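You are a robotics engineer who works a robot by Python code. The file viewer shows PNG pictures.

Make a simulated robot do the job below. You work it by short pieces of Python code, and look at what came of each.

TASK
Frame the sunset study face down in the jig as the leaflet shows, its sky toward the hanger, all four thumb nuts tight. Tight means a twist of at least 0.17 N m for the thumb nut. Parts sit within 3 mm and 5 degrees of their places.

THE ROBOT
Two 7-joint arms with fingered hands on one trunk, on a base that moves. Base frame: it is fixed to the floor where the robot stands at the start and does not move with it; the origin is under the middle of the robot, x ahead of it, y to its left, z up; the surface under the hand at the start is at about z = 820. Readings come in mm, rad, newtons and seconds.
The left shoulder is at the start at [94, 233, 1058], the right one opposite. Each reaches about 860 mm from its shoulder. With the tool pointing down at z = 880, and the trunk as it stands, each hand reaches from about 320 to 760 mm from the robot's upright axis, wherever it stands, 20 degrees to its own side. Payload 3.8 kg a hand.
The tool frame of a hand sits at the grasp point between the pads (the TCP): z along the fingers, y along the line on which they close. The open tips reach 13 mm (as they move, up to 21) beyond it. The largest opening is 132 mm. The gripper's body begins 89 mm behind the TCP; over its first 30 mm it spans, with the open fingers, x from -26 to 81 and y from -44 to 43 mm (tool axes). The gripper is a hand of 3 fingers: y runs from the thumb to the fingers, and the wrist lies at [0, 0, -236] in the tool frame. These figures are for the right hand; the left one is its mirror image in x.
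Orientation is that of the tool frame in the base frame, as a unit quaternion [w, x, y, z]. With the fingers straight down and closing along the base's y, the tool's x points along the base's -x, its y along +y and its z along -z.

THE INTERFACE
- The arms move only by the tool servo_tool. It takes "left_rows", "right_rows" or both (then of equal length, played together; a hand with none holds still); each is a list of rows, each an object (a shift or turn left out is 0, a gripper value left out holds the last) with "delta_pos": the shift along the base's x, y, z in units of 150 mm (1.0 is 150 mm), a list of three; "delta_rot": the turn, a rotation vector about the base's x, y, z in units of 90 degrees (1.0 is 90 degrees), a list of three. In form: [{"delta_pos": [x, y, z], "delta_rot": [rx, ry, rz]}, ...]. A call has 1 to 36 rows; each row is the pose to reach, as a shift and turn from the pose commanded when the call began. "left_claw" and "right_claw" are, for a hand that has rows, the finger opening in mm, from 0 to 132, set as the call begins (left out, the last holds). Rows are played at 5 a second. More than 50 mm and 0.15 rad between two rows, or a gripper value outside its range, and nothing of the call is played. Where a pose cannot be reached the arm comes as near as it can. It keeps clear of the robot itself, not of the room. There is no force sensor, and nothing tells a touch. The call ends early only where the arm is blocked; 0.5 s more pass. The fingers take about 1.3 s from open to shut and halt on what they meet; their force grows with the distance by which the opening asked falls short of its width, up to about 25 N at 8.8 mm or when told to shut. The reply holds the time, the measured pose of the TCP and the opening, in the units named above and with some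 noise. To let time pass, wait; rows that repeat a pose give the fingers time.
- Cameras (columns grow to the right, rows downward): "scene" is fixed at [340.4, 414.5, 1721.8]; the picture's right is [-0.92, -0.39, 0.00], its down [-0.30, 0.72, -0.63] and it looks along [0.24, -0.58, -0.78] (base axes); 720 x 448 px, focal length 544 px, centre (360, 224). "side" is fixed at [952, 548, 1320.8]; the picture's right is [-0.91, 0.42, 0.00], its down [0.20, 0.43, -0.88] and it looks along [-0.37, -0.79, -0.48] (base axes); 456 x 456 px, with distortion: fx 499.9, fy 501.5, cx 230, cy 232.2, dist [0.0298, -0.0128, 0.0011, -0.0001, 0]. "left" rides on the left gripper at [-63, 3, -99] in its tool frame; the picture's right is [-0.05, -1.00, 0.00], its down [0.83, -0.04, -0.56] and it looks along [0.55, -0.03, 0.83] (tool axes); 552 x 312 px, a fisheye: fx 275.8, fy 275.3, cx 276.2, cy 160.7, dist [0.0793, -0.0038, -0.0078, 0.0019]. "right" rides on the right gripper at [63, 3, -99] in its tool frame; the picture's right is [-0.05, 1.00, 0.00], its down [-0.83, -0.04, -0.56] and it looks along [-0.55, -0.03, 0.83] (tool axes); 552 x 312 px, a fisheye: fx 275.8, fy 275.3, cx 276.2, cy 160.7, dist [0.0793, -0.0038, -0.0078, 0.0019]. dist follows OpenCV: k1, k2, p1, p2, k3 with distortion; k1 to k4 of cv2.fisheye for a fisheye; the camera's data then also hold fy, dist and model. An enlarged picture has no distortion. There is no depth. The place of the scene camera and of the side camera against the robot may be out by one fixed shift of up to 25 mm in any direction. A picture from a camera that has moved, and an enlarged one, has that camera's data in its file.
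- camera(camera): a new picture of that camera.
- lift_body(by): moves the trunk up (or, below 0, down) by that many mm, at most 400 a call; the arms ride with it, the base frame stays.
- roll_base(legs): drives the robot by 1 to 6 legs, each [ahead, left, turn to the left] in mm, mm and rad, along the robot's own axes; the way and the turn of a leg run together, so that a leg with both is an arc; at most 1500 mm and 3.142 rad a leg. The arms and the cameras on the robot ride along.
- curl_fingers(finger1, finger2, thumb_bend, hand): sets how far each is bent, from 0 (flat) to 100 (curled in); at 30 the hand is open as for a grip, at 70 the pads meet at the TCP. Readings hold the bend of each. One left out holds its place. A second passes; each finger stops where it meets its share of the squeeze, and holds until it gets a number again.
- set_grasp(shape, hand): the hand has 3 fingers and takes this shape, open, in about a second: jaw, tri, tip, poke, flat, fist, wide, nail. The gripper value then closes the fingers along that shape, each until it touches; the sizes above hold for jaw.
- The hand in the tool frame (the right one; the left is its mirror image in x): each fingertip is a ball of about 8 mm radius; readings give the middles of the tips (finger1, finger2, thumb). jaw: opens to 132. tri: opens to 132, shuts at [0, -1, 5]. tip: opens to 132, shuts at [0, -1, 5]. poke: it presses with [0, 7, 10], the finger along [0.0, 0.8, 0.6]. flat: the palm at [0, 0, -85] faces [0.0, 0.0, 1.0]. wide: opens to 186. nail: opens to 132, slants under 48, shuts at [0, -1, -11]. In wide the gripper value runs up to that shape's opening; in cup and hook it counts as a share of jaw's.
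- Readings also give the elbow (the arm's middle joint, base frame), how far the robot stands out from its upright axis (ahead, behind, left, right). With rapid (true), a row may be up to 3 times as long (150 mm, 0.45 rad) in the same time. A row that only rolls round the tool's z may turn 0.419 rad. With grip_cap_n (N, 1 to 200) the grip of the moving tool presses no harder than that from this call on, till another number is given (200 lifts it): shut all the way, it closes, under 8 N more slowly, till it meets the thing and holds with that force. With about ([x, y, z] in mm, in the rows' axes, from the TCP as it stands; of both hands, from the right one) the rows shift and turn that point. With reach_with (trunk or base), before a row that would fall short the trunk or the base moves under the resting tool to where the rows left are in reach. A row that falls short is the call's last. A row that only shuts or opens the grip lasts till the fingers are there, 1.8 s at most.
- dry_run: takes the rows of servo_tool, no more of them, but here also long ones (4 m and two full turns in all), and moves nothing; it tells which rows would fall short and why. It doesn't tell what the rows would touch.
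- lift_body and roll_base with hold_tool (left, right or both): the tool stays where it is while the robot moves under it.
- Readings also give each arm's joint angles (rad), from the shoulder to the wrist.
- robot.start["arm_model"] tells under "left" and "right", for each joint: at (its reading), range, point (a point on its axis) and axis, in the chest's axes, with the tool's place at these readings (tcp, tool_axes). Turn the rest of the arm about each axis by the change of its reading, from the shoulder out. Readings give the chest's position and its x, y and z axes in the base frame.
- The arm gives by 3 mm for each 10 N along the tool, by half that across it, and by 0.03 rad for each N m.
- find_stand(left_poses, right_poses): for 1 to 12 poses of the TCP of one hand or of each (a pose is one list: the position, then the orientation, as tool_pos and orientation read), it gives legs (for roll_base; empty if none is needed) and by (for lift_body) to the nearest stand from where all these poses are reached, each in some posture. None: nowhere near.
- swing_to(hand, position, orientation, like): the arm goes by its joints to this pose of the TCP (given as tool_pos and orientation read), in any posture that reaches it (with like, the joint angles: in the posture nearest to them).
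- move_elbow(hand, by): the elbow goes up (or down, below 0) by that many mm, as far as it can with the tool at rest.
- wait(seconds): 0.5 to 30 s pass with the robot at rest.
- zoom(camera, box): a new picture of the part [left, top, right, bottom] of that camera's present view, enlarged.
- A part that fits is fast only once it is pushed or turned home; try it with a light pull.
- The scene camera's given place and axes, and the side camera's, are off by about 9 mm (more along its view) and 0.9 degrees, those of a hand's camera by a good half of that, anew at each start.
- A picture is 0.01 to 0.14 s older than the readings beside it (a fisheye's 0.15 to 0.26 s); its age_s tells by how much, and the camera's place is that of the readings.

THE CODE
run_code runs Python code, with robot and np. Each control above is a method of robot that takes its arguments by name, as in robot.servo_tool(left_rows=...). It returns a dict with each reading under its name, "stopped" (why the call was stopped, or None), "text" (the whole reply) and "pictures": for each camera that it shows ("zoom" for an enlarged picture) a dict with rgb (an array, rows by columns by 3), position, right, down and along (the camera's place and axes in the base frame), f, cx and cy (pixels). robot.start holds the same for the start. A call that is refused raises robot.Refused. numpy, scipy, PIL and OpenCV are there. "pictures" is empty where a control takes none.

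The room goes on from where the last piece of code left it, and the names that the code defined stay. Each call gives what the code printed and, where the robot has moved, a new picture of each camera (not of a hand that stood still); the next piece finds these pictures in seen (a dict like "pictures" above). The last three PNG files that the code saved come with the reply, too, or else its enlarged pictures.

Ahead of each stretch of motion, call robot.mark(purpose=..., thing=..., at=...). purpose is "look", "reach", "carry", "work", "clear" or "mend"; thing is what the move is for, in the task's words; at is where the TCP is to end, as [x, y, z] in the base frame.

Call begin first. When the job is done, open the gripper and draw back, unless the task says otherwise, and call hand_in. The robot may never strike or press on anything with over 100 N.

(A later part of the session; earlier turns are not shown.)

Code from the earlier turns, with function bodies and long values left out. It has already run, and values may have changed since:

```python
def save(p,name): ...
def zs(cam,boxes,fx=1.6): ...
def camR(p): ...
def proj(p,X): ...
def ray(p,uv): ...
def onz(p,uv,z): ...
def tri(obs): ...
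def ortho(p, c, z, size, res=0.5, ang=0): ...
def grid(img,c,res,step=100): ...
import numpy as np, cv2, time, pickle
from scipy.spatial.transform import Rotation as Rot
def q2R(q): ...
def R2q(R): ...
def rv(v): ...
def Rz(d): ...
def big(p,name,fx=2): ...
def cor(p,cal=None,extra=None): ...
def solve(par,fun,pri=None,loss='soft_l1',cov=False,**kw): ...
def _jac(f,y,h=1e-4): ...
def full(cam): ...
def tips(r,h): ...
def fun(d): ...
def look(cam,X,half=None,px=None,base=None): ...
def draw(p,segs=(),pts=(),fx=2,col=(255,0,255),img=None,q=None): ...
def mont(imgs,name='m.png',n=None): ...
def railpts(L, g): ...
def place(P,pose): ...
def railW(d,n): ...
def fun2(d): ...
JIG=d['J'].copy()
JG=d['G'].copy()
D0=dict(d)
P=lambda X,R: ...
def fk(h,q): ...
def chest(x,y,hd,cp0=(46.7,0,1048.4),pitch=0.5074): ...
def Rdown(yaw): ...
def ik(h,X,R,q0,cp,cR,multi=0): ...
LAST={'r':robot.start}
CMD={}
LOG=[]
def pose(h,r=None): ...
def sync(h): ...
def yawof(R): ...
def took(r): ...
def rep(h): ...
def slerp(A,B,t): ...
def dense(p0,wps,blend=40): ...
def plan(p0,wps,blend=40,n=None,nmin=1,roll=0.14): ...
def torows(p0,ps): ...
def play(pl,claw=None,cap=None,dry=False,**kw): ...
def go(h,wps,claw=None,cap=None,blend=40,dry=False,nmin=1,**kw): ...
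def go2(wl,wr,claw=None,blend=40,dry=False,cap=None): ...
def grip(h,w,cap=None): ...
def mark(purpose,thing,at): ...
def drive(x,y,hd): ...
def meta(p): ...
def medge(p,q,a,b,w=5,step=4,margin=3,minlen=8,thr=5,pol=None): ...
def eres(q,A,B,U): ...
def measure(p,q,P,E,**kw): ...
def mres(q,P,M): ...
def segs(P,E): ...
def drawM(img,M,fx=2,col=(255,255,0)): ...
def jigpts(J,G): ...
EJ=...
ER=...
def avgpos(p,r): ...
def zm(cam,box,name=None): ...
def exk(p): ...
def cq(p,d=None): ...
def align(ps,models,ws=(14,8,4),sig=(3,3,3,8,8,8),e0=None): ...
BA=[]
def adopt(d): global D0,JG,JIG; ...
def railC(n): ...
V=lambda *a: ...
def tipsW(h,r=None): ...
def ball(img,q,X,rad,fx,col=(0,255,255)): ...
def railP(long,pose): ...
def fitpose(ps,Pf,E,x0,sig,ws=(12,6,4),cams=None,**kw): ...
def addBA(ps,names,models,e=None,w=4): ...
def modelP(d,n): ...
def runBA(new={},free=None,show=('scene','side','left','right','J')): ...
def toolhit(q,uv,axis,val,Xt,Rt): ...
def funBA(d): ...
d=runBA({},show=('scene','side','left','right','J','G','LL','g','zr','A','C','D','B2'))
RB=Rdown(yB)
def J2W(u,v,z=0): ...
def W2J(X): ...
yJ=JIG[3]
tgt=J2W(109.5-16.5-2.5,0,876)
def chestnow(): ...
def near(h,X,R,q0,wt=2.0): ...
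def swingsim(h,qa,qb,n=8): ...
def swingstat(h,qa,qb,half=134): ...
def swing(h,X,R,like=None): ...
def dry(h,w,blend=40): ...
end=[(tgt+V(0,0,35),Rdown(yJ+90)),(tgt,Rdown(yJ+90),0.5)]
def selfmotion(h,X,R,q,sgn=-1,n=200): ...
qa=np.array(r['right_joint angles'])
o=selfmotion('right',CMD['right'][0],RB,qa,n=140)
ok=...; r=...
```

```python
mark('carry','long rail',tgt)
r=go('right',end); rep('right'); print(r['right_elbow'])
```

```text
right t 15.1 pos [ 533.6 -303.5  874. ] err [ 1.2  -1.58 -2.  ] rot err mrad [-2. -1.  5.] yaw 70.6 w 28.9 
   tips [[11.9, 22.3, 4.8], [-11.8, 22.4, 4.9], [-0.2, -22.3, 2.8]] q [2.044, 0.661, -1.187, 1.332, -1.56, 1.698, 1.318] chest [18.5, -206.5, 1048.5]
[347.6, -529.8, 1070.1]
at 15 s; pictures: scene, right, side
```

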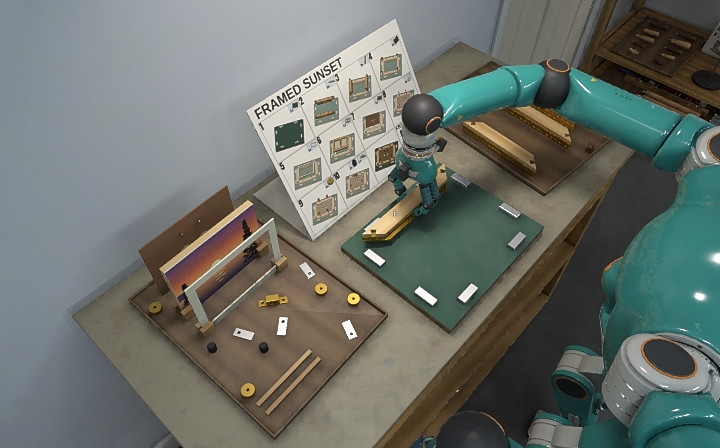

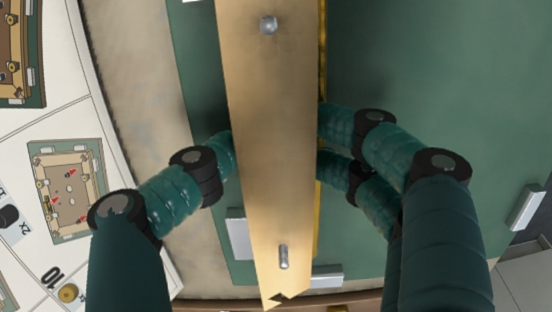

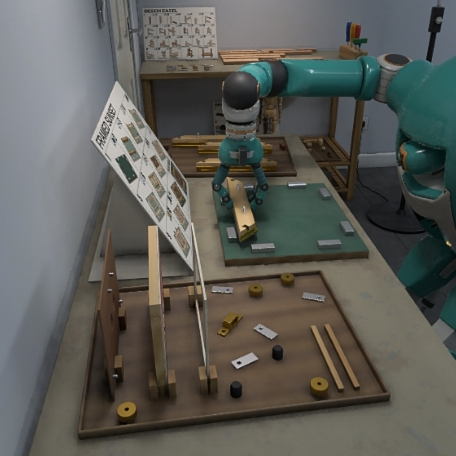

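```python
PJ=jigpts(JIG,JG)
h1=zm('right',[170,170,370,312]); h2=zm('right',[150,0,350,150]); h3=zm('right',[470,150,552,260])
s1=look('scene',J2W(90,80,860),half=70); s2=look('scene',J2W(90,-80,860),half=70); d1=look('side',J2W(90,40,860),half=85)
e,Ms,r=align([h1,h2,h3],[(PJ,EJ)],ws=(14,8,4)); print(e,len(r),np.median(np.abs(r)))
def place6(P,x):
    # x in jig frame: u,v,z, yaw(deg), rx, ry (deg, about the part's own x,y)
    R=Rz(JIG[3]+x[3])@rv([np.radians(x[4]),np.radians(x[5]),0]); o=J2W(*x[:3]); return dict(zip(P,np.array(list(P.values()))@R.T+o))
RL=railpts(D0['LL'][0],D0['g']); RS=railpts(D0['LL'][1],D0['g'])
ps=[s1,s2,d1,h1,h2]
x,Ms=fitpose(ps,lambda x:place6(RL,x),ER,[107.5,0,877,90,0,0],[4,4,4,2,3,2],cams=[cq(s1),cq(s2),cq(d1),cor(h1,None,e),cor(h2,None,e)])
S_=segs(place6(RL,x),ER)+segs(PJ,EJ)
mont([draw(h1,S_,fx=1.4,q=cor(h1,None,e)),draw(d1,S_,fx=1.7)],'z0.png'); mont([draw(s1,S_,fx=1.1),draw(s2,S_,fx=1.1)],'z1.png')
```

```text
[-0.03  0.45  0.93  2.63  6.11  1.45] 30 0.18781953891976416
fit [107.53   1.44 877.76  89.94  -0.62   0.25] sd [0.03 0.06 0.07 0.02 0.22 0.02] n [7, 7, 12, 7, 2] med 0.22
at 15 s; pictures: z0.png, z1.png
```

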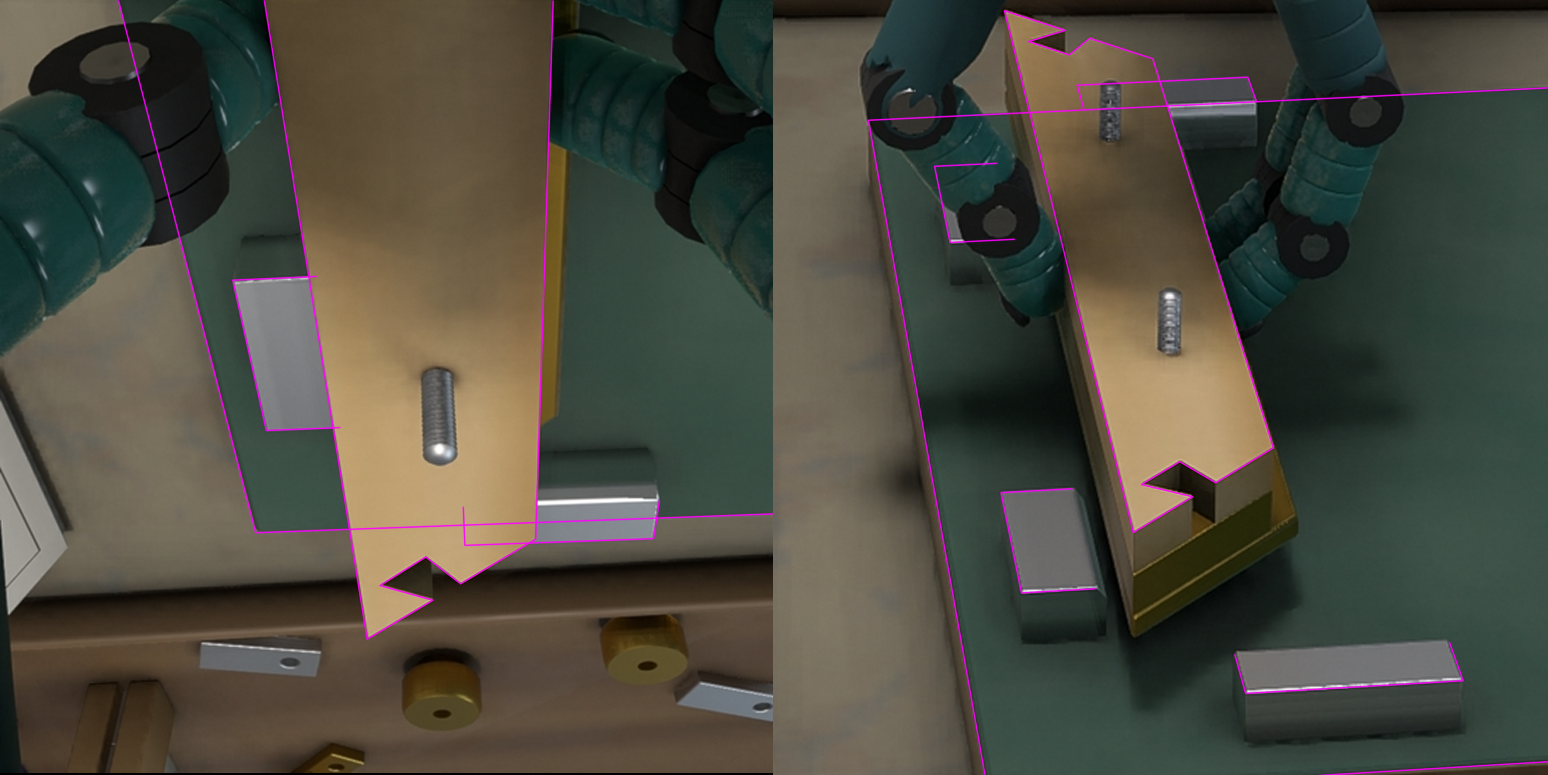

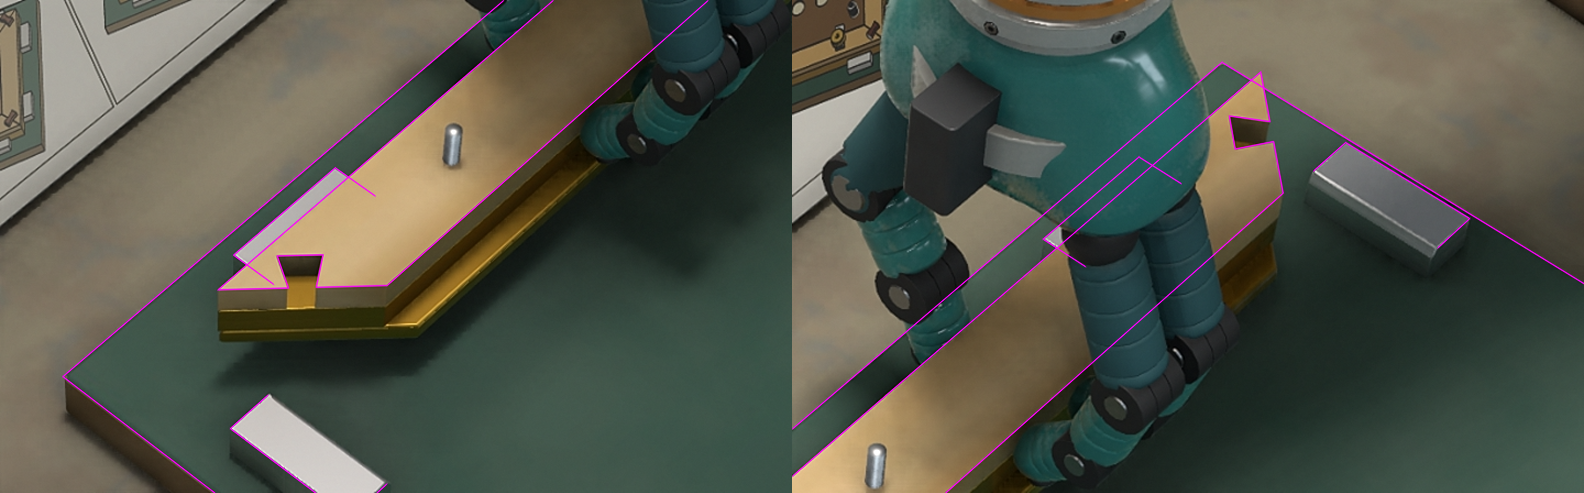

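```python
addBA([h1,h2,h3],['J'],[(PJ,EJ)],e)
q=cq(d1)
def hitplane(q,uv,P0,n):
    o,v=ray(q,uv); return o+v*((np.array(P0)-o)@n)/(v@n)
eu=Rz(JIG[3])[:,0]; ev=Rz(JIG[3])[:,1]
for nm,uv in (('top',(1134,531)),('wood',(1134,573)),('lip',(1135,617)),('bot',(1135,636))): print(nm,W2J(hitplane(q,(V(*uv)-[773,0])/1.7,J2W(0,135.4,0),ev)))
for nm,uv in (('ob',(1022,641)),('ib',(1105,637)),('it',(1106,595)),('it2',(1097,587))): print(nm,W2J(hitplane(q,(V(*uv)-[773,0])/1.7,J2W(0,107,0),ev)))
print(W2J(onz(q,V(1244-773,741)/1.7,836.1)),W2J(onz(q,V(1240-773,710)/1.7,836.1)))
d2=look('side',J2W(112,107,845),px=22); big(d2,'z0.png',1.6)
for u in (109,109.5,110,110.5): print(u,proj(cq(d2),[J2W(u,107,836.1),J2W(u,107,845)])*1.6)
```

```text
top [107.55 135.4  877.43]
wood [107.51 135.4  867.82]
lip [107.27 135.4  857.63]
bot [107.26 135.4  853.21]
ob [127.46 107.   836.96]
ib [110.05 107.   836.78]
it [109.85 107.   846.85]
it2 [111.73 107.   848.88]
[ 86.92 150.43 836.1 ] [ 86.03 138.35 836.1 ]
109 [[390.39 427.92]
 [390.48 363.44]]
109.5 [[386.25 428.16]
 [386.32 363.68]]
110 [[382.1  428.39]
 [382.16 363.91]]
110.5 [[377.96 428.63]
 [378.   364.15]]
at 15 s; pictures: z0.png
```

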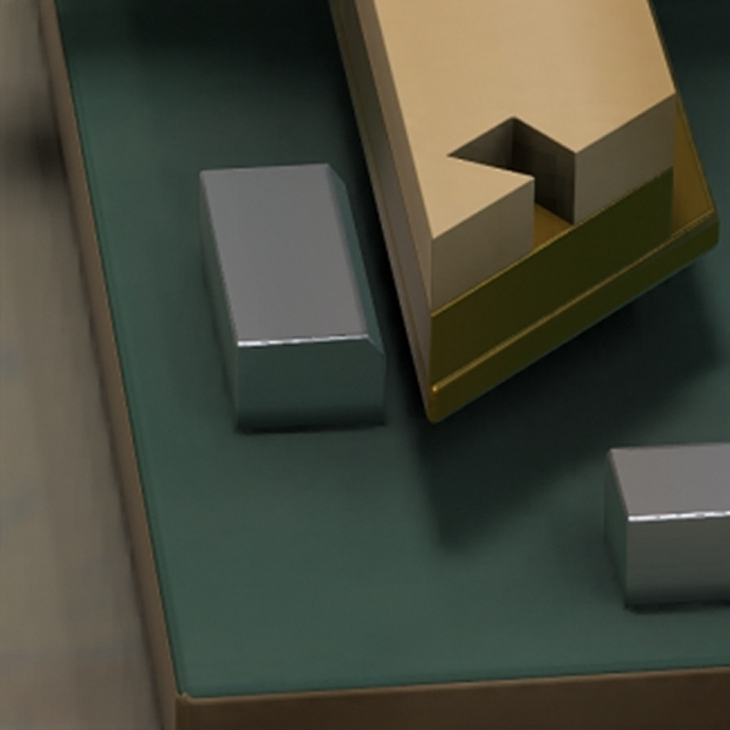

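```python
def dJ(u,v,z): return Rz(JIG[3])@V(u,v,z)
X,R=CMD['right']; Rc=Rz(0.06)@rv(-np.radians(0.2)*Rz(JIG[3]+90)[:,1])@R
mark('carry','long rail',X+dJ(2,-1.44,-17))
r=go('right',[(X+dJ(1.0,-1.44,-5),Rc,0.2),(X+dJ(1.6,-1.44,-14),Rc,0.15),(X+dJ(2.1,-1.44,-17),Rc,0.08)],blend=3); rep('right')
s1=look('scene',J2W(90,80,860),half=70); s2=look('scene',J2W(90,-80,860),half=70); d1=look('side',J2W(90,40,860),half=85)
x,Ms=fitpose([s1,s2,d1],lambda x:place6(RL,x),ER,[109.5,0,861,90,0,0],[2,2,2,1,2,1],ws=(6,4))
```

```text
right t 16.0 pos [ 535.  -304.2  857.8] err [ 1.11 -0.22 -1.2 ] rot err mrad [-2. -0.  4.] yaw 70.6 w 29.0 
   tips [[11.9, 22.3, 4.8], [-11.8, 22.4, 4.9], [-0.2, -22.3, 2.8]] q [2.021, 0.661, -1.197, 1.335, -1.576, 1.676, 1.311] chest [18.1, -206.5, 1048.6]
fit [109.31   0.17 863.18  89.98  -0.36  -0.02] sd [0.05 0.09 0.1  0.02 0.27 0.02] n [7, 7, 12] med 0.08
at 16 s; pictures: scene, right, side, 130_zoom.png, 132_zoom.png, 134_zoom.png
```

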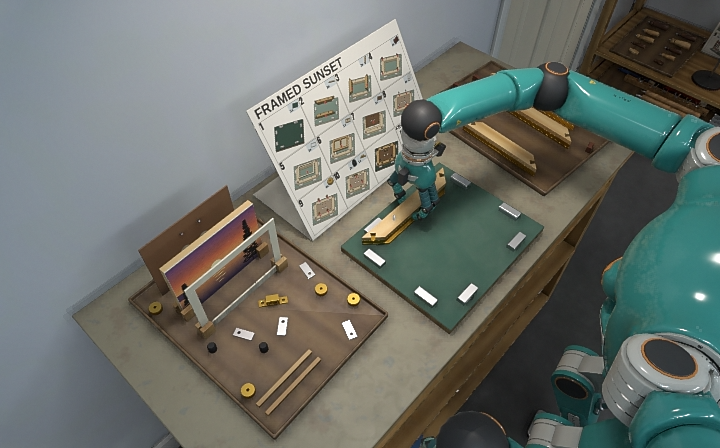

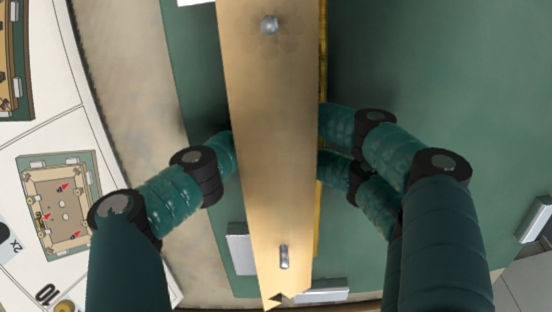

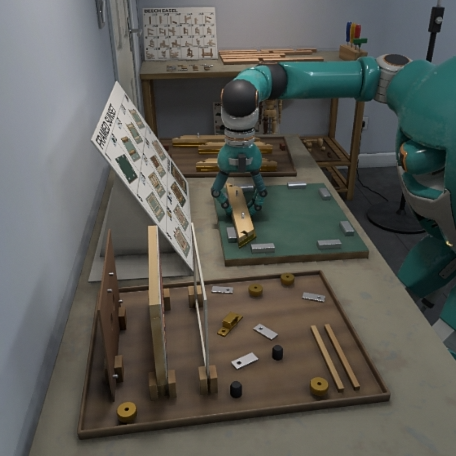

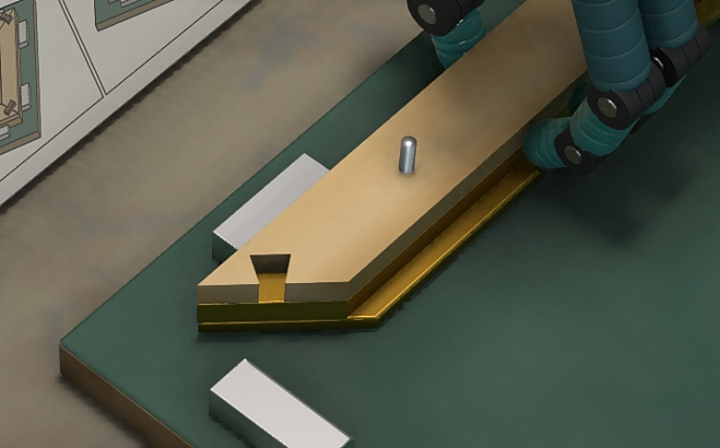

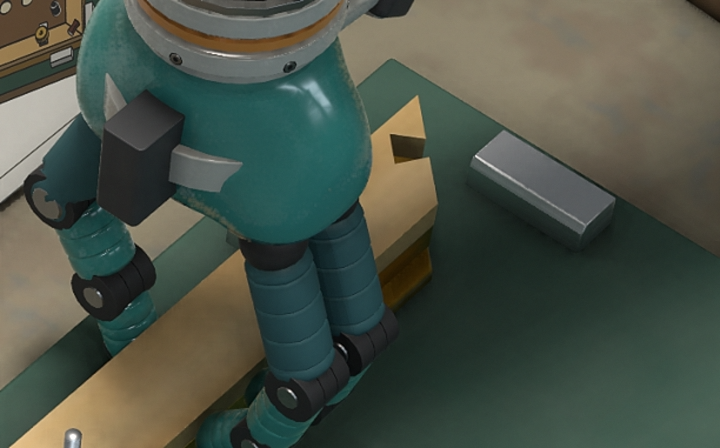

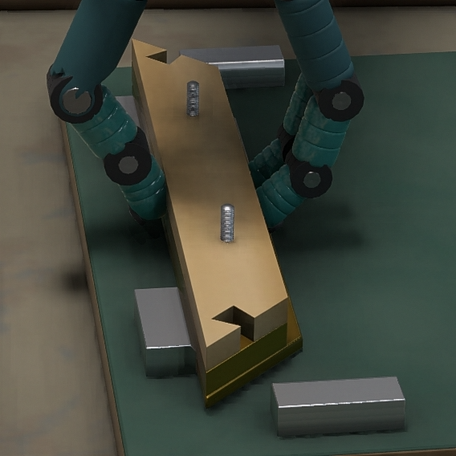

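```python
def fkW(h,r,cpos=None):
    t,Rr,_,_=fk(h,np.array(r[h+'_joint angles'])); cR=np.array(r['chest axes']).T
    return cR@t+(np.array(r['chest position']) if cpos is None else cpos),cR@Rr
cpm=np.mean([l['chest position'] for l in LOG],0); print(cpm,np.std([l['chest position'] for l in LOG],0))
for l in LOG[1:]:
    X,R=fkW('right',l,cpm); print(l['t'],X,np.array(l['right_tool_pos'])-X,(Rot.from_matrix(q2R(l['right_orientation'])@R.T).as_rotvec()*1e3).round(1))
d2=look('side',J2W(100,115,845),px=22); 
P=place6(RL,x); im=draw(d2,[(J2W(109.3,134,836.1),J2W(69.3,94,836.1)),(P['o+'],P['i+'])],fx=1.6); save(im,'z0.png')
```

```text
[  18.56 -206.53 1048.48] [0.47 0.33 0.61]
5.7 [ 398.1  -661.06  899.69] [-0.3  -1.04 -0.79] [ 1.4  0.3 -2.6]
6.9 [ 377.5  -642.64  847.1 ] [-0.2  -0.46  0.1 ] [ 0.6  0.5 -1. ]
8.1 [ 376.06 -642.65  845.01] [ 0.94 -0.85  0.99] [-1.4 -1.3 -0.6]
9.5 [ 335.5  -597.7   949.46] [ 0.6  -0.9  -0.56] [ 0.7 -0.2  0.3]
10.5 [ 288.37 -614.18  949.57] [ 0.83 -1.02  0.23] [ 2.5  1.8 -0.4]
11.7 [ 288.27 -614.17  949.81] [ 0.73 -0.93  0.29] [ 0.6  0.8 -0. ]
15.1 [ 533.1  -301.79  873.24] [ 0.5  -1.71  0.76] [-0.2 -0.4  1.3]
16.0 [ 534.53 -304.11  858.7 ] [ 0.47 -0.09 -0.9 ] [ 2.9 -0.6 -0.6]
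at 16 s; pictures: z0.png
```

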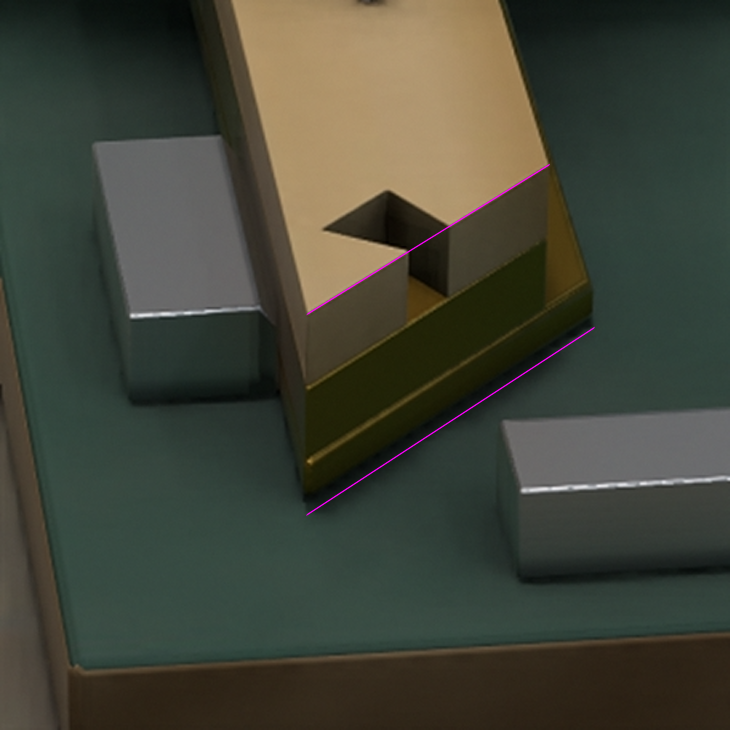

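```python
def est(h,r=None):
    r=r or LAST['r']; X,R=fkW(h,r,cpm); return X,R
X,R=CMD['right']
r=go('right',[(X+dJ(0.2,-0.1,-2.3),R,0.1)]); print(est('right')[0],CMD['right'][0])
s1=look('scene',J2W(90,80,860),half=70); s2=look('scene',J2W(90,-80,860),half=70); d1=look('side',J2W(90,40,860),half=85)
x,Ms=fitpose([s1,s2,d1],lambda x:place6(RL,x),ER,[109.5,0,862,90,0,0],[2,2,2,1,2,1],ws=(6,4))
d2=look('side',J2W(100,115,845),px=22); 
P=place6(RL,x); im=draw(d2,[(J2W(109.3,134,836.1),J2W(69.3,94,836.1)),(P['o+'],P['i+'])],fx=1.3); save(im,'z0.png')
```

```text
[ 534.6  -303.85  858.06] [ 534.05 -304.14  856.7 ]
fit [109.36   0.09 863.12  89.98  -0.33  -0.02] sd [0.05 0.09 0.1  0.02 0.26 0.02] n [7, 7, 12] med 0.07
at 16 s; pictures: scene, side, z0.png
```

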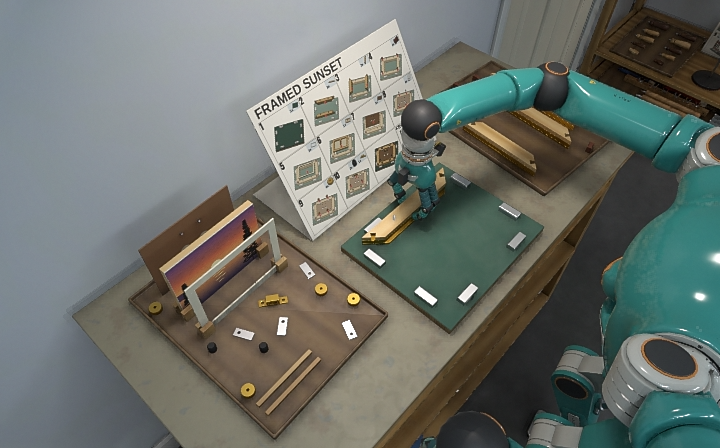

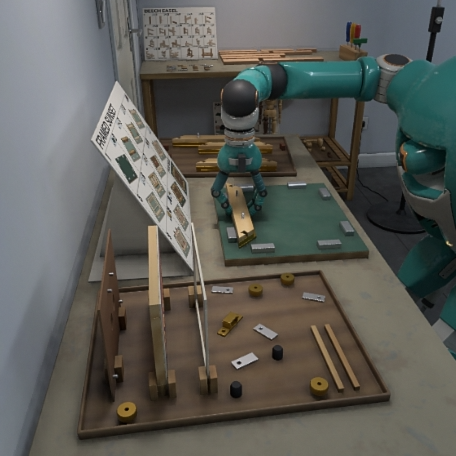

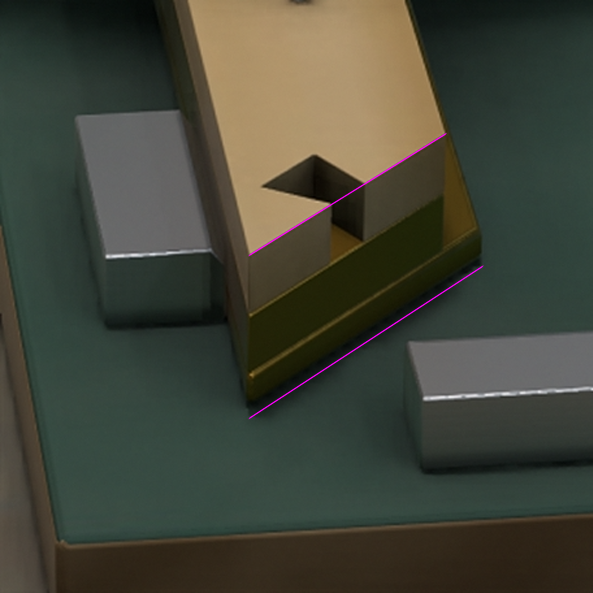

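```python
ZT=863.1; FARX=x.copy()
X,R=CMD['right']; cD=railC('D'); RD=Rdown(D0['D'][2]-180)
tgtN=J2W(-(109.5-16.5-2.5),0,878)
out=[(X+V(0,0,50),R,0.8),(J2W(80,-260,915),Rdown(15)),(cD+V(0,0,905),RD),(cD+V(0,0,882),RD,0.6)]
back=[(cD+V(0,0,847),RD),(cD+V(0,0,910),RD),(J2W(-10,-240,915),Rdown(20)),(tgtN+V(0,0,35),Rdown(yJ+90)),(tgtN,Rdown(yJ+90))]
t_=dry('right',out+back); print(t_)
if 'short' not in t_:
    mark('clear','long rail',X); grip('right',43)
    mark('reach','long rail',out[-1][0]); r=go('right',out,claw=40); rep('right'); print(est('right')[0])
```

```text
every row is in reach
right t 21.5 pos [ 369.5 -791.7  878.4] err [ 0.    0.17 -3.6 ] rot err mrad [1. 4. 2.] yaw -25.4 w 38.8 
   tips [[12.4, 28.5, 5.8], [-13.0, 27.9, 4.9], [0.2, -28.8, 4.6]] q [1.553, 1.826, -1.066, 1.527, -1.332, 1.536, 2.004] chest [18.5, -206.6, 1048.5]
[ 368.88 -791.2   878.99]
at 21 s; pictures: scene, right, side
```

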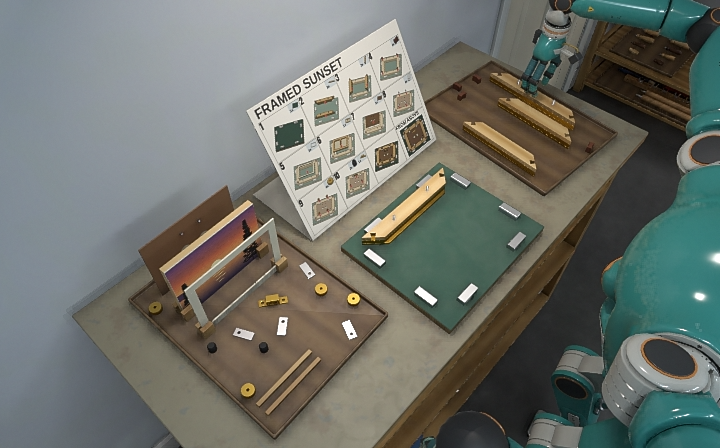

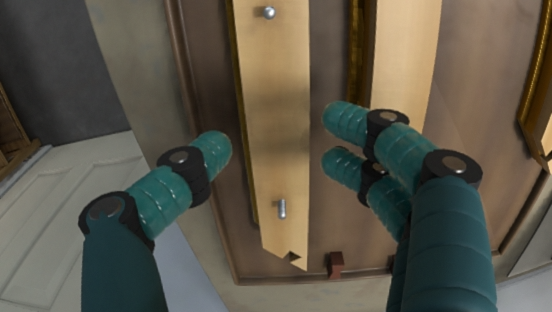

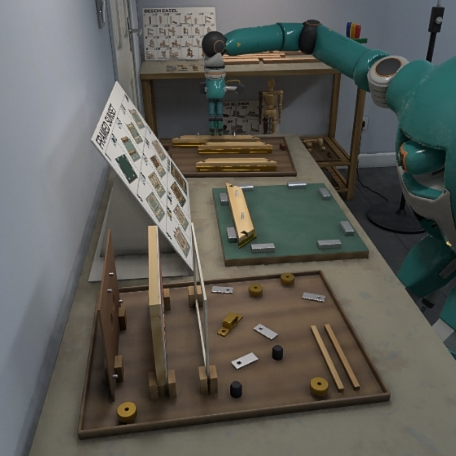

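```python
s1=look('scene',J2W(90,80,860),half=70); s2=look('scene',J2W(90,-80,860),half=70); d1=look('side',J2W(90,40,860),half=85)
FARX,Ms=fitpose([s1,s2,d1],lambda x:place6(RL,x),ER,FARX,[2,2,2,1,2,1],ws=(6,4))
def trayfit(n):
    ps=[zm('scene',[480,65,580,130]),zm('scene',[455,100,580,180]),zm('side',[165,125,235,180]),zm('side',[225,125,295,180])]
    x0=[D0[n][0],D0[n][1],D0['zr'][0],D0[n][2]]; x,Ms=fitpose(ps,lambda x:railP(n in 'BD',x),ER,x0,[5,5,.3,2]); print(n,'moved',x-x0); return x,ps
TR={}
for n in 'ACD': TR[n],ps=trayfit(n)
h1=zm('right',[190,180,370,300]); h2=zm('right',[190,0,450,180]); h3=zm('right',[470,60,552,200])
models=[(railP(n=='D',TR[n]),ER) for n in 'ACD']
e,Ms,r=align([h1,h2,h3],models,ws=(16,8,4)); print(e,len(r),np.median(np.abs(r)))
mont([draw(h1,sum([segs(*m) for m in models],[]),fx=1),draw(ps[0],sum([segs(*m) for m in models],[]),fx=1.2)],'z0.png')
```

```text
fit [109.48   0.11 862.81  89.98   0.2   -0.02] sd [0.05 0.09 0.1  0.02 0.26 0.02] n [7, 7, 12] med 0.07
fit [ 409.84 -570.8   849.64  155.11] sd [0.06 0.13 0.08 0.04] n [2, 12, 7, 7] med 0.06
A moved [ 0.01  0.1  -0.04  0.  ]
fit [ 352.46 -694.49  849.65  155.11] sd [0.07 0.14 0.08 0.04] n [7, 7, 7, 7] med 0.08
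C moved [-0.02  0.03 -0.02  0.01]
fit [ 376.62 -776.98  849.62  154.47] sd [0.05 0.14 0.08 0.03] n [12, 7, 7, 7] med 0.08
D moved [ 0.01 -0.02 -0.06 -0.01]
[-0.22  0.59 -0.48 -2.21 -0.26 -3.47] 38 0.12383598742762181
at 21 s; pictures: z0.png
```

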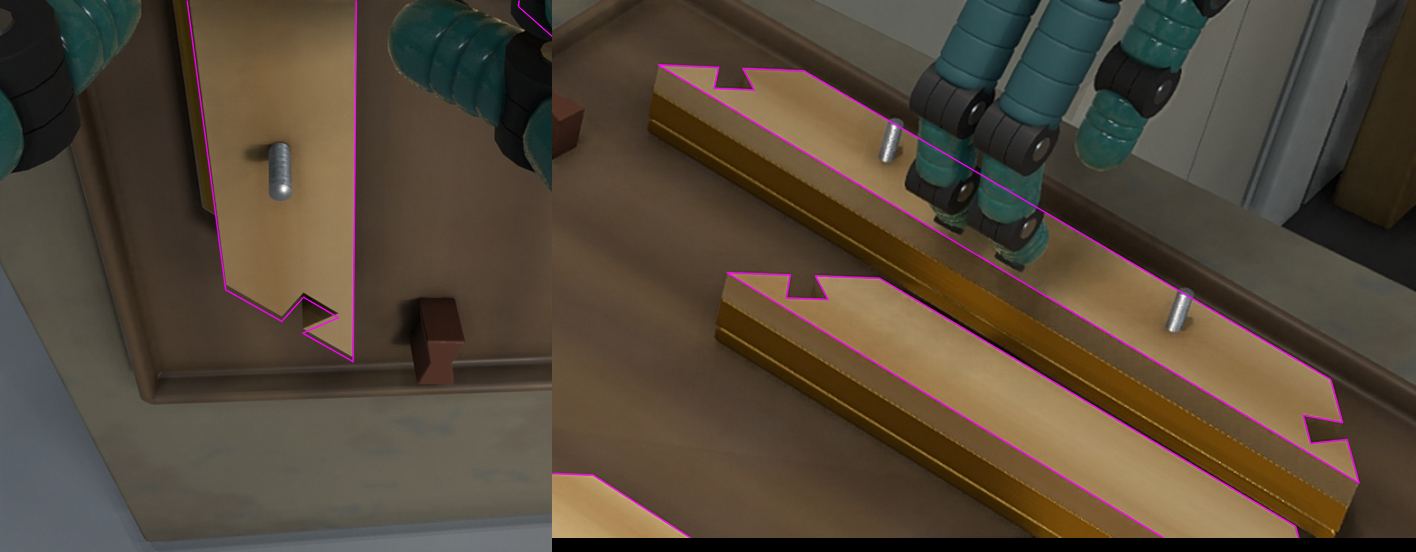

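```python
addBA([h1,h2,h3],['A','C','D'],models,e)
g=cD+V(0,0,848)
mark('reach','long rail',g)
r=go('right',[(g,RD,0.3)]); print(est('right')[0]-g)
r=grip('right',0); rep('right'); print(est('right')[0]-g)
if 26<r['right_grip_width']<33:
    tgtN=J2W(-(109.5-16.5-2.0),0,880)
    back=[(cD+V(0,0,912),RD,0.7),(J2W(-10,-240,915),Rdown(20)),(tgtN+V(0,0,30),Rdown(yJ+90)),(tgtN,Rdown(yJ+90),0.5)]
    t_=dry('right',back); print(t_)
    if 'short' not in t_:
        mark('carry','long rail',tgtN); r=go('right',back); rep('right'); print(est('right')[0]-tgtN)
        ps=[look('scene',J2W(-90,80,860),half=70),look('scene',J2W(-90,-80,860),half=70),look('side',J2W(-90,40,860),half=85)]
        x,Ms=fitpose(ps,lambda x:place6(RL,x),ER,[-107.5,0,881,-90,0,0],[4,4,4,2,3,2])
        S_=segs(place6(RL,x),ER); mont([draw(p,S_,fx=1) for p in ps],'z0.png')
```

```text
[-0.68  1.33 -1.31]
right t 23.6 pos [ 368.3 -790.6  845.9] err [-1.2   1.27 -2.1 ] rot err mrad [1. 4. 4.] yaw -25.3 w 27.7 
   tips [[12.2, 21.0, 5.5], [-12.1, 20.8, 5.1], [-0.4, -22.8, 3.8]] q [1.494, 1.815, -1.093, 1.546, -1.337, 1.447, 2.011] chest [18.5, -206.7, 1048.5]
[-0.76  1.5  -2.12]
every row is in reach
right t 27.4 pos [ 364.4 -240.3  876.3] err [ 2.92  0.56 -3.7 ] rot err mrad [3. 7. 5.] yaw 70.6 w 27.7 
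   tips [[12.2, 21.0, 5.5], [-12.1, 20.8, 5.1], [0.6, -22.5, 4.0]] q [2.032, 0.675, -1.148, 1.96, -1.473, 1.7, 1.934] chest [18.4, -207.5, 1049.4]
[ 1.59  1.21 -4.29]
fit [-106.54    2.3   879.99  -89.78    0.36   -0.09] sd [0.05 0.09 0.1  0.03 0.31 0.03] n [7, 4, 10] med 0.13
at 27 s; pictures: scene, right, side, z0.png
```

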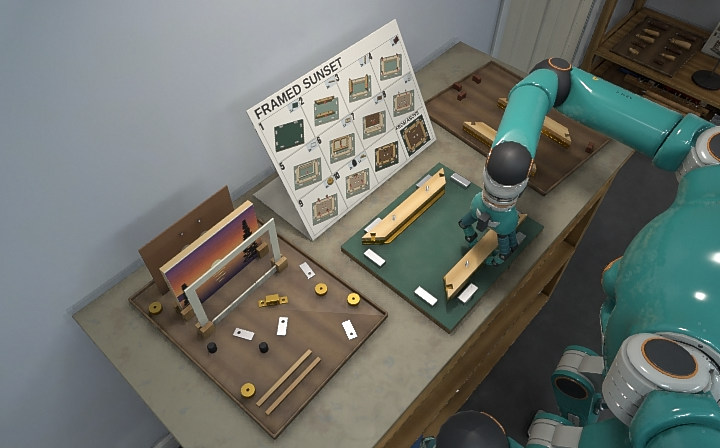

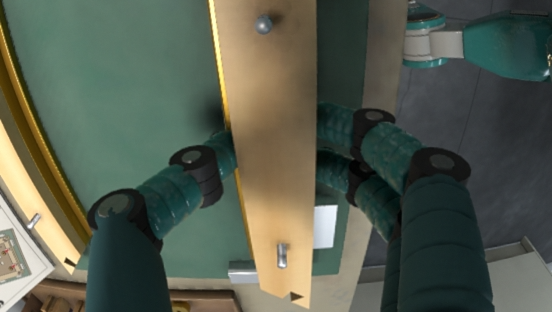

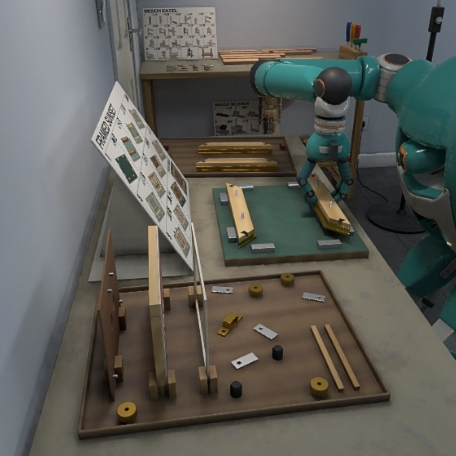

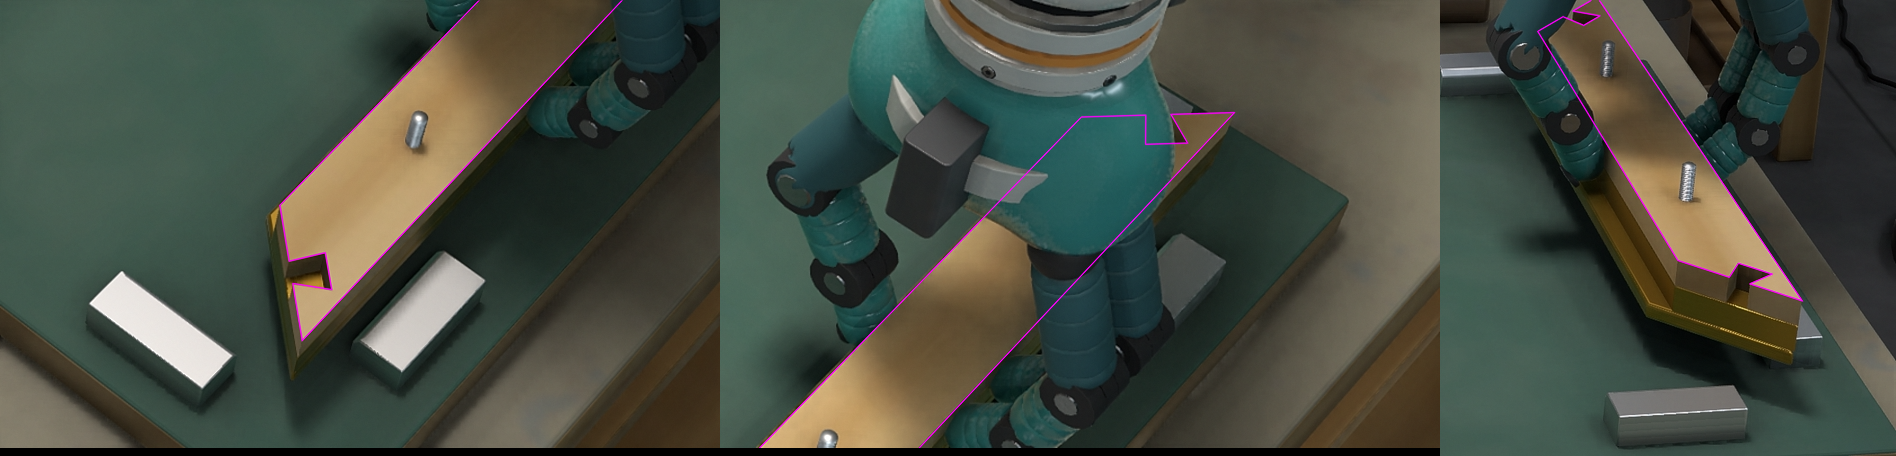

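```python
h1=zm('right',[190,170,390,312]); h2=zm('right',[300,0,420,150]); h3=zm('right',[0,120,120,300])
e,Ms,r=align([h1,h2,h3],[(PJ,EJ)],ws=(14,8,4)); print(e,len(r),np.median(np.abs(r))); addBA([h1,h2,h3],['J'],[(PJ,EJ)],e)
X,R=CMD['right']; Rc=Rz(-0.22)@R
mark('carry','long rail',X+dJ(-3,-2.3,-19.5))
r=go('right',[(X+dJ(-1.8,-2.3,-6),Rc,0.2),(X+dJ(-2.6,-2.3,-16),Rc,0.15),(X+dJ(-3.2,-2.3,-19.8),Rc,0.08)],blend=3); print(est('right')[0]-CMD['right'][0])
ps=[look('scene',J2W(-90,80,860),half=70),look('scene',J2W(-90,-80,860),half=70),look('side',J2W(-90,40,860),half=85)]
x,Ms=fitpose(ps,lambda x:place6(RL,x),ER,[-109.5,0,863,-90,0,0],[2,2,2,1,2,1],ws=(8,4))
S_=segs(place6(RL,x),ER); mont([draw(p,S_,fx=1) for p in ps[::2]],'z0.png')
```

```text
[ 2.25  2.47 -2.24  0.07  2.84 -1.48] 16 0.05049541494076415
[ 1.16  1.1  -1.8 ]
fit [-109.65    0.06  863.37  -90.      0.41    0.31] sd [0.04 0.09 0.1  0.03 0.31 0.02] n [7, 4, 11] med 0.08
at 29 s; pictures: scene, right, side, z0.png
```

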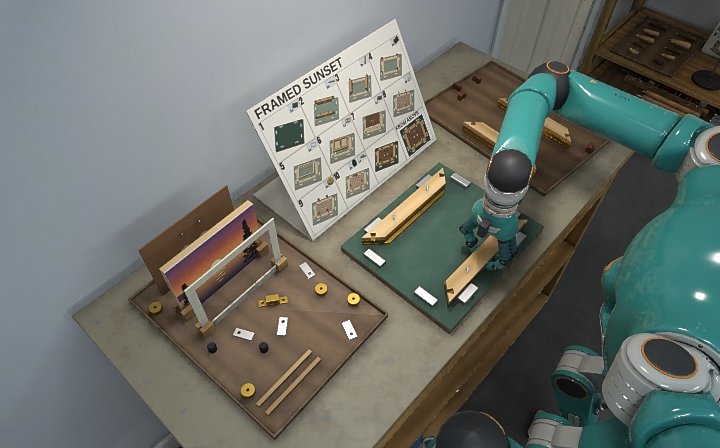

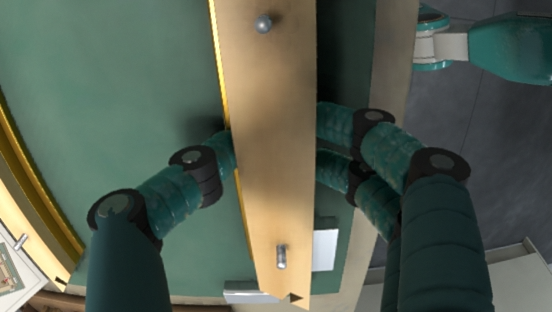

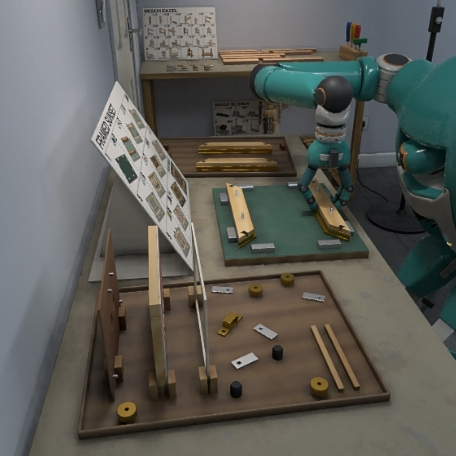

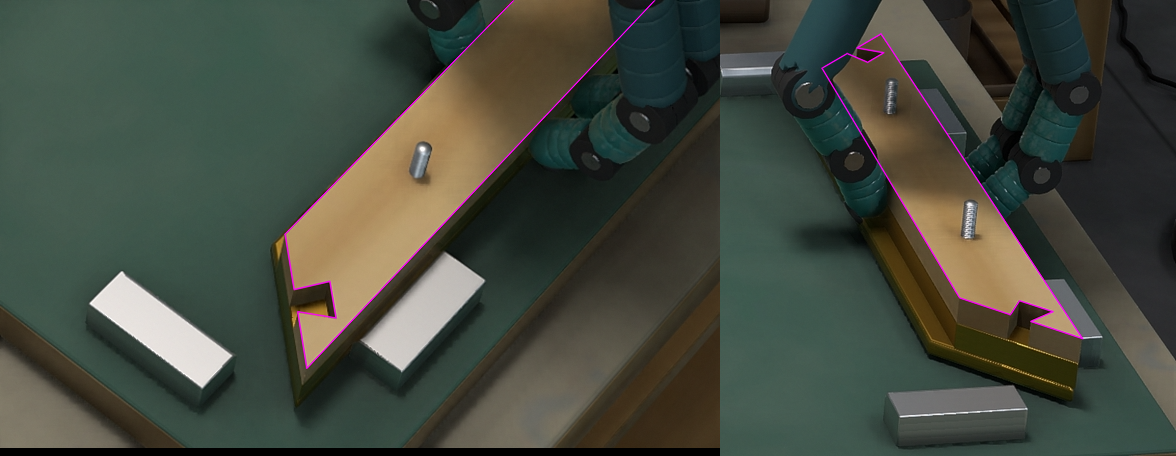

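```python
X,R=CMD['right']; cC=railC('C'); RC=Rdown(D0['C'][2]-180)
tgtR=J2W(0,-(134.6-16.5+1.2),897)
out=[(X+V(0,0,55),R,0.8),(J2W(0,-260,915),Rdown(15)),(cC+V(0,0,905),RC),(cC+V(0,0,882),RC,0.5)]
backC=[(cC+V(0,0,920),RC,0.7),(J2W(40,-330,925),Rdown(35)),(J2W(20,-220,925),Rdown(100)),(tgtR+V(0,0,26),Rdown(yJ+180)),(tgtR,Rdown(yJ+180),0.4)]
t_=dry('right',out+[(cC+V(0,0,848),RC)]+backC); print(t_)
if 'short' not in t_:
    mark('clear','long rail',X); grip('right',43)
    mark('reach','short rail',out[-1][0]); r=go('right',out,claw=42); rep('right'); print(est('right')[0]-CMD['right'][0])
    ps=[look('scene',J2W(-90,80,860),half=70),look('scene',J2W(-90,-80,860),half=70),look('side',J2W(-90,40,860),half=85)]
    NEARX,Ms=fitpose(ps,lambda x:place6(RL,x),ER,[-109.5,0,863,-90,0,0],[2,2,2,1,2,1],ws=(8,4))
    TR['C'],ps=trayfit('C'); save(draw(ps[0],segs(railP(False,TR['C']),ER),fx=1),'z0.png')
```

```text
every row is in reach
right t 33.1 pos [ 344.6 -709.9  878.8] err [-0.92 -0.4  -3.2 ] rot err mrad [ 2. -2. -1.] yaw -25.0 w 41.2 
   tips [[11.7, 29.0, 6.2], [-12.4, 28.6, 5.1], [0.1, -29.9, 3.9]] q [1.571, 1.908, -1.066, 1.873, -1.307, 1.473, 2.265] chest [18.4, -207.2, 1049.1]
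[-0.42  0.38 -4.14]
fit [-109.57    0.18  862.71  -89.99    0.07    0.01] sd [0.04 0.08 0.1  0.02 0.27 0.02] n [7, 7, 12] med 0.1
fit [ 352.58 -694.24  849.64  155.26] sd [0.06 0.14 0.08 0.04] n [7, 7, 7, 7] med 0.07
C moved [ 0.11  0.27 -0.04  0.16]
at 33 s; pictures: scene, right, side, z0.png
```

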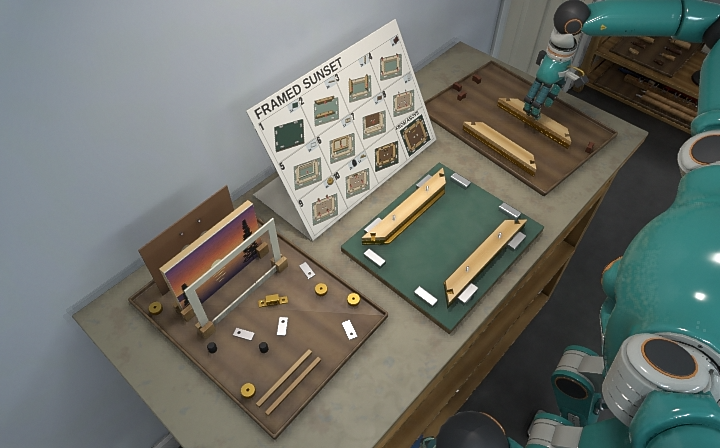

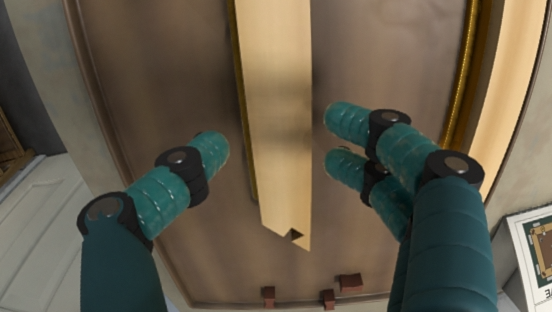

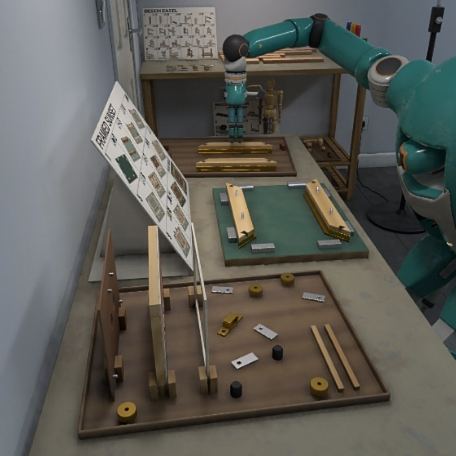

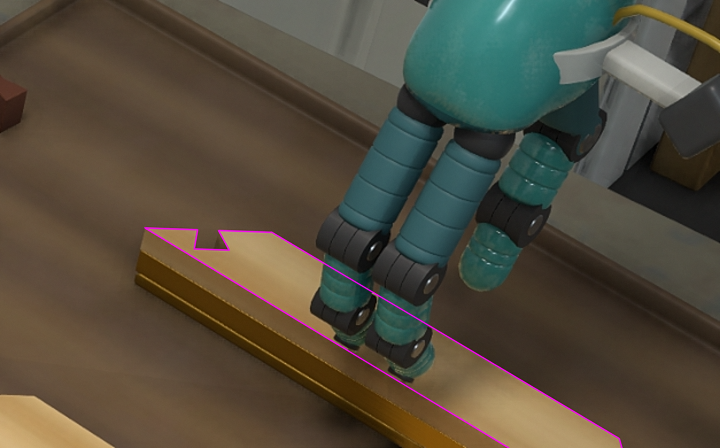

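```python
hk=zm('right',[245,250,375,312]); h1=zm('right',[200,130,350,270])
D0['C']=TR['C'][[0,1,3]]; BA[:]=[b for b in BA]  # keep old pose for the adjustment
cC=railC('C'); RC=Rdown(TR['C'][3]-180); D0['C']=d['C']
g=cC+V(0,0,849)
mark('reach','short rail',g)
r=go('right',[(g,RC,0.3)]); print(est('right')[0]-g)
r=grip('right',0); print(r['right_grip_width'],est('right')[0]-g)
if 26<r['right_grip_width']<33:
    t_=dry('right',backC); print(t_)
    if 'short' not in t_:
        mark('carry','short rail',tgtR); r=go('right',backC); rep('right'); print(est('right')[0]-tgtR)
        ps=[look('scene',J2W(60,-118,880),half=65),look('scene',J2W(-60,-118,880),half=65),look('side',J2W(60,-118,880),half=70),look('side',J2W(-60,-118,880),half=70)]
        x,Ms=fitpose(ps,lambda x:place6(RS,x),ER,[0,-135.8,896,0,0,0],[4,4,4,2,3,2])
        S_=segs(place6(RS,x),ER); mont([draw(p,S_,fx=1) for p in ps],'z0.png',2)
```

```text
[ 0.33 -0.   -2.79]
27.9 [ 0.17  0.44 -2.79]
right hand would fall short: row 25, 26, 27 (row 25: joint 1, 7 at its end (1 is at the shoulder); short by 7.0 mm and 2.932 rad; another posture of the arm reaches the l
at 35 s; pictures: scene, right, side, 209_zoom.png, 210_zoom.png
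```

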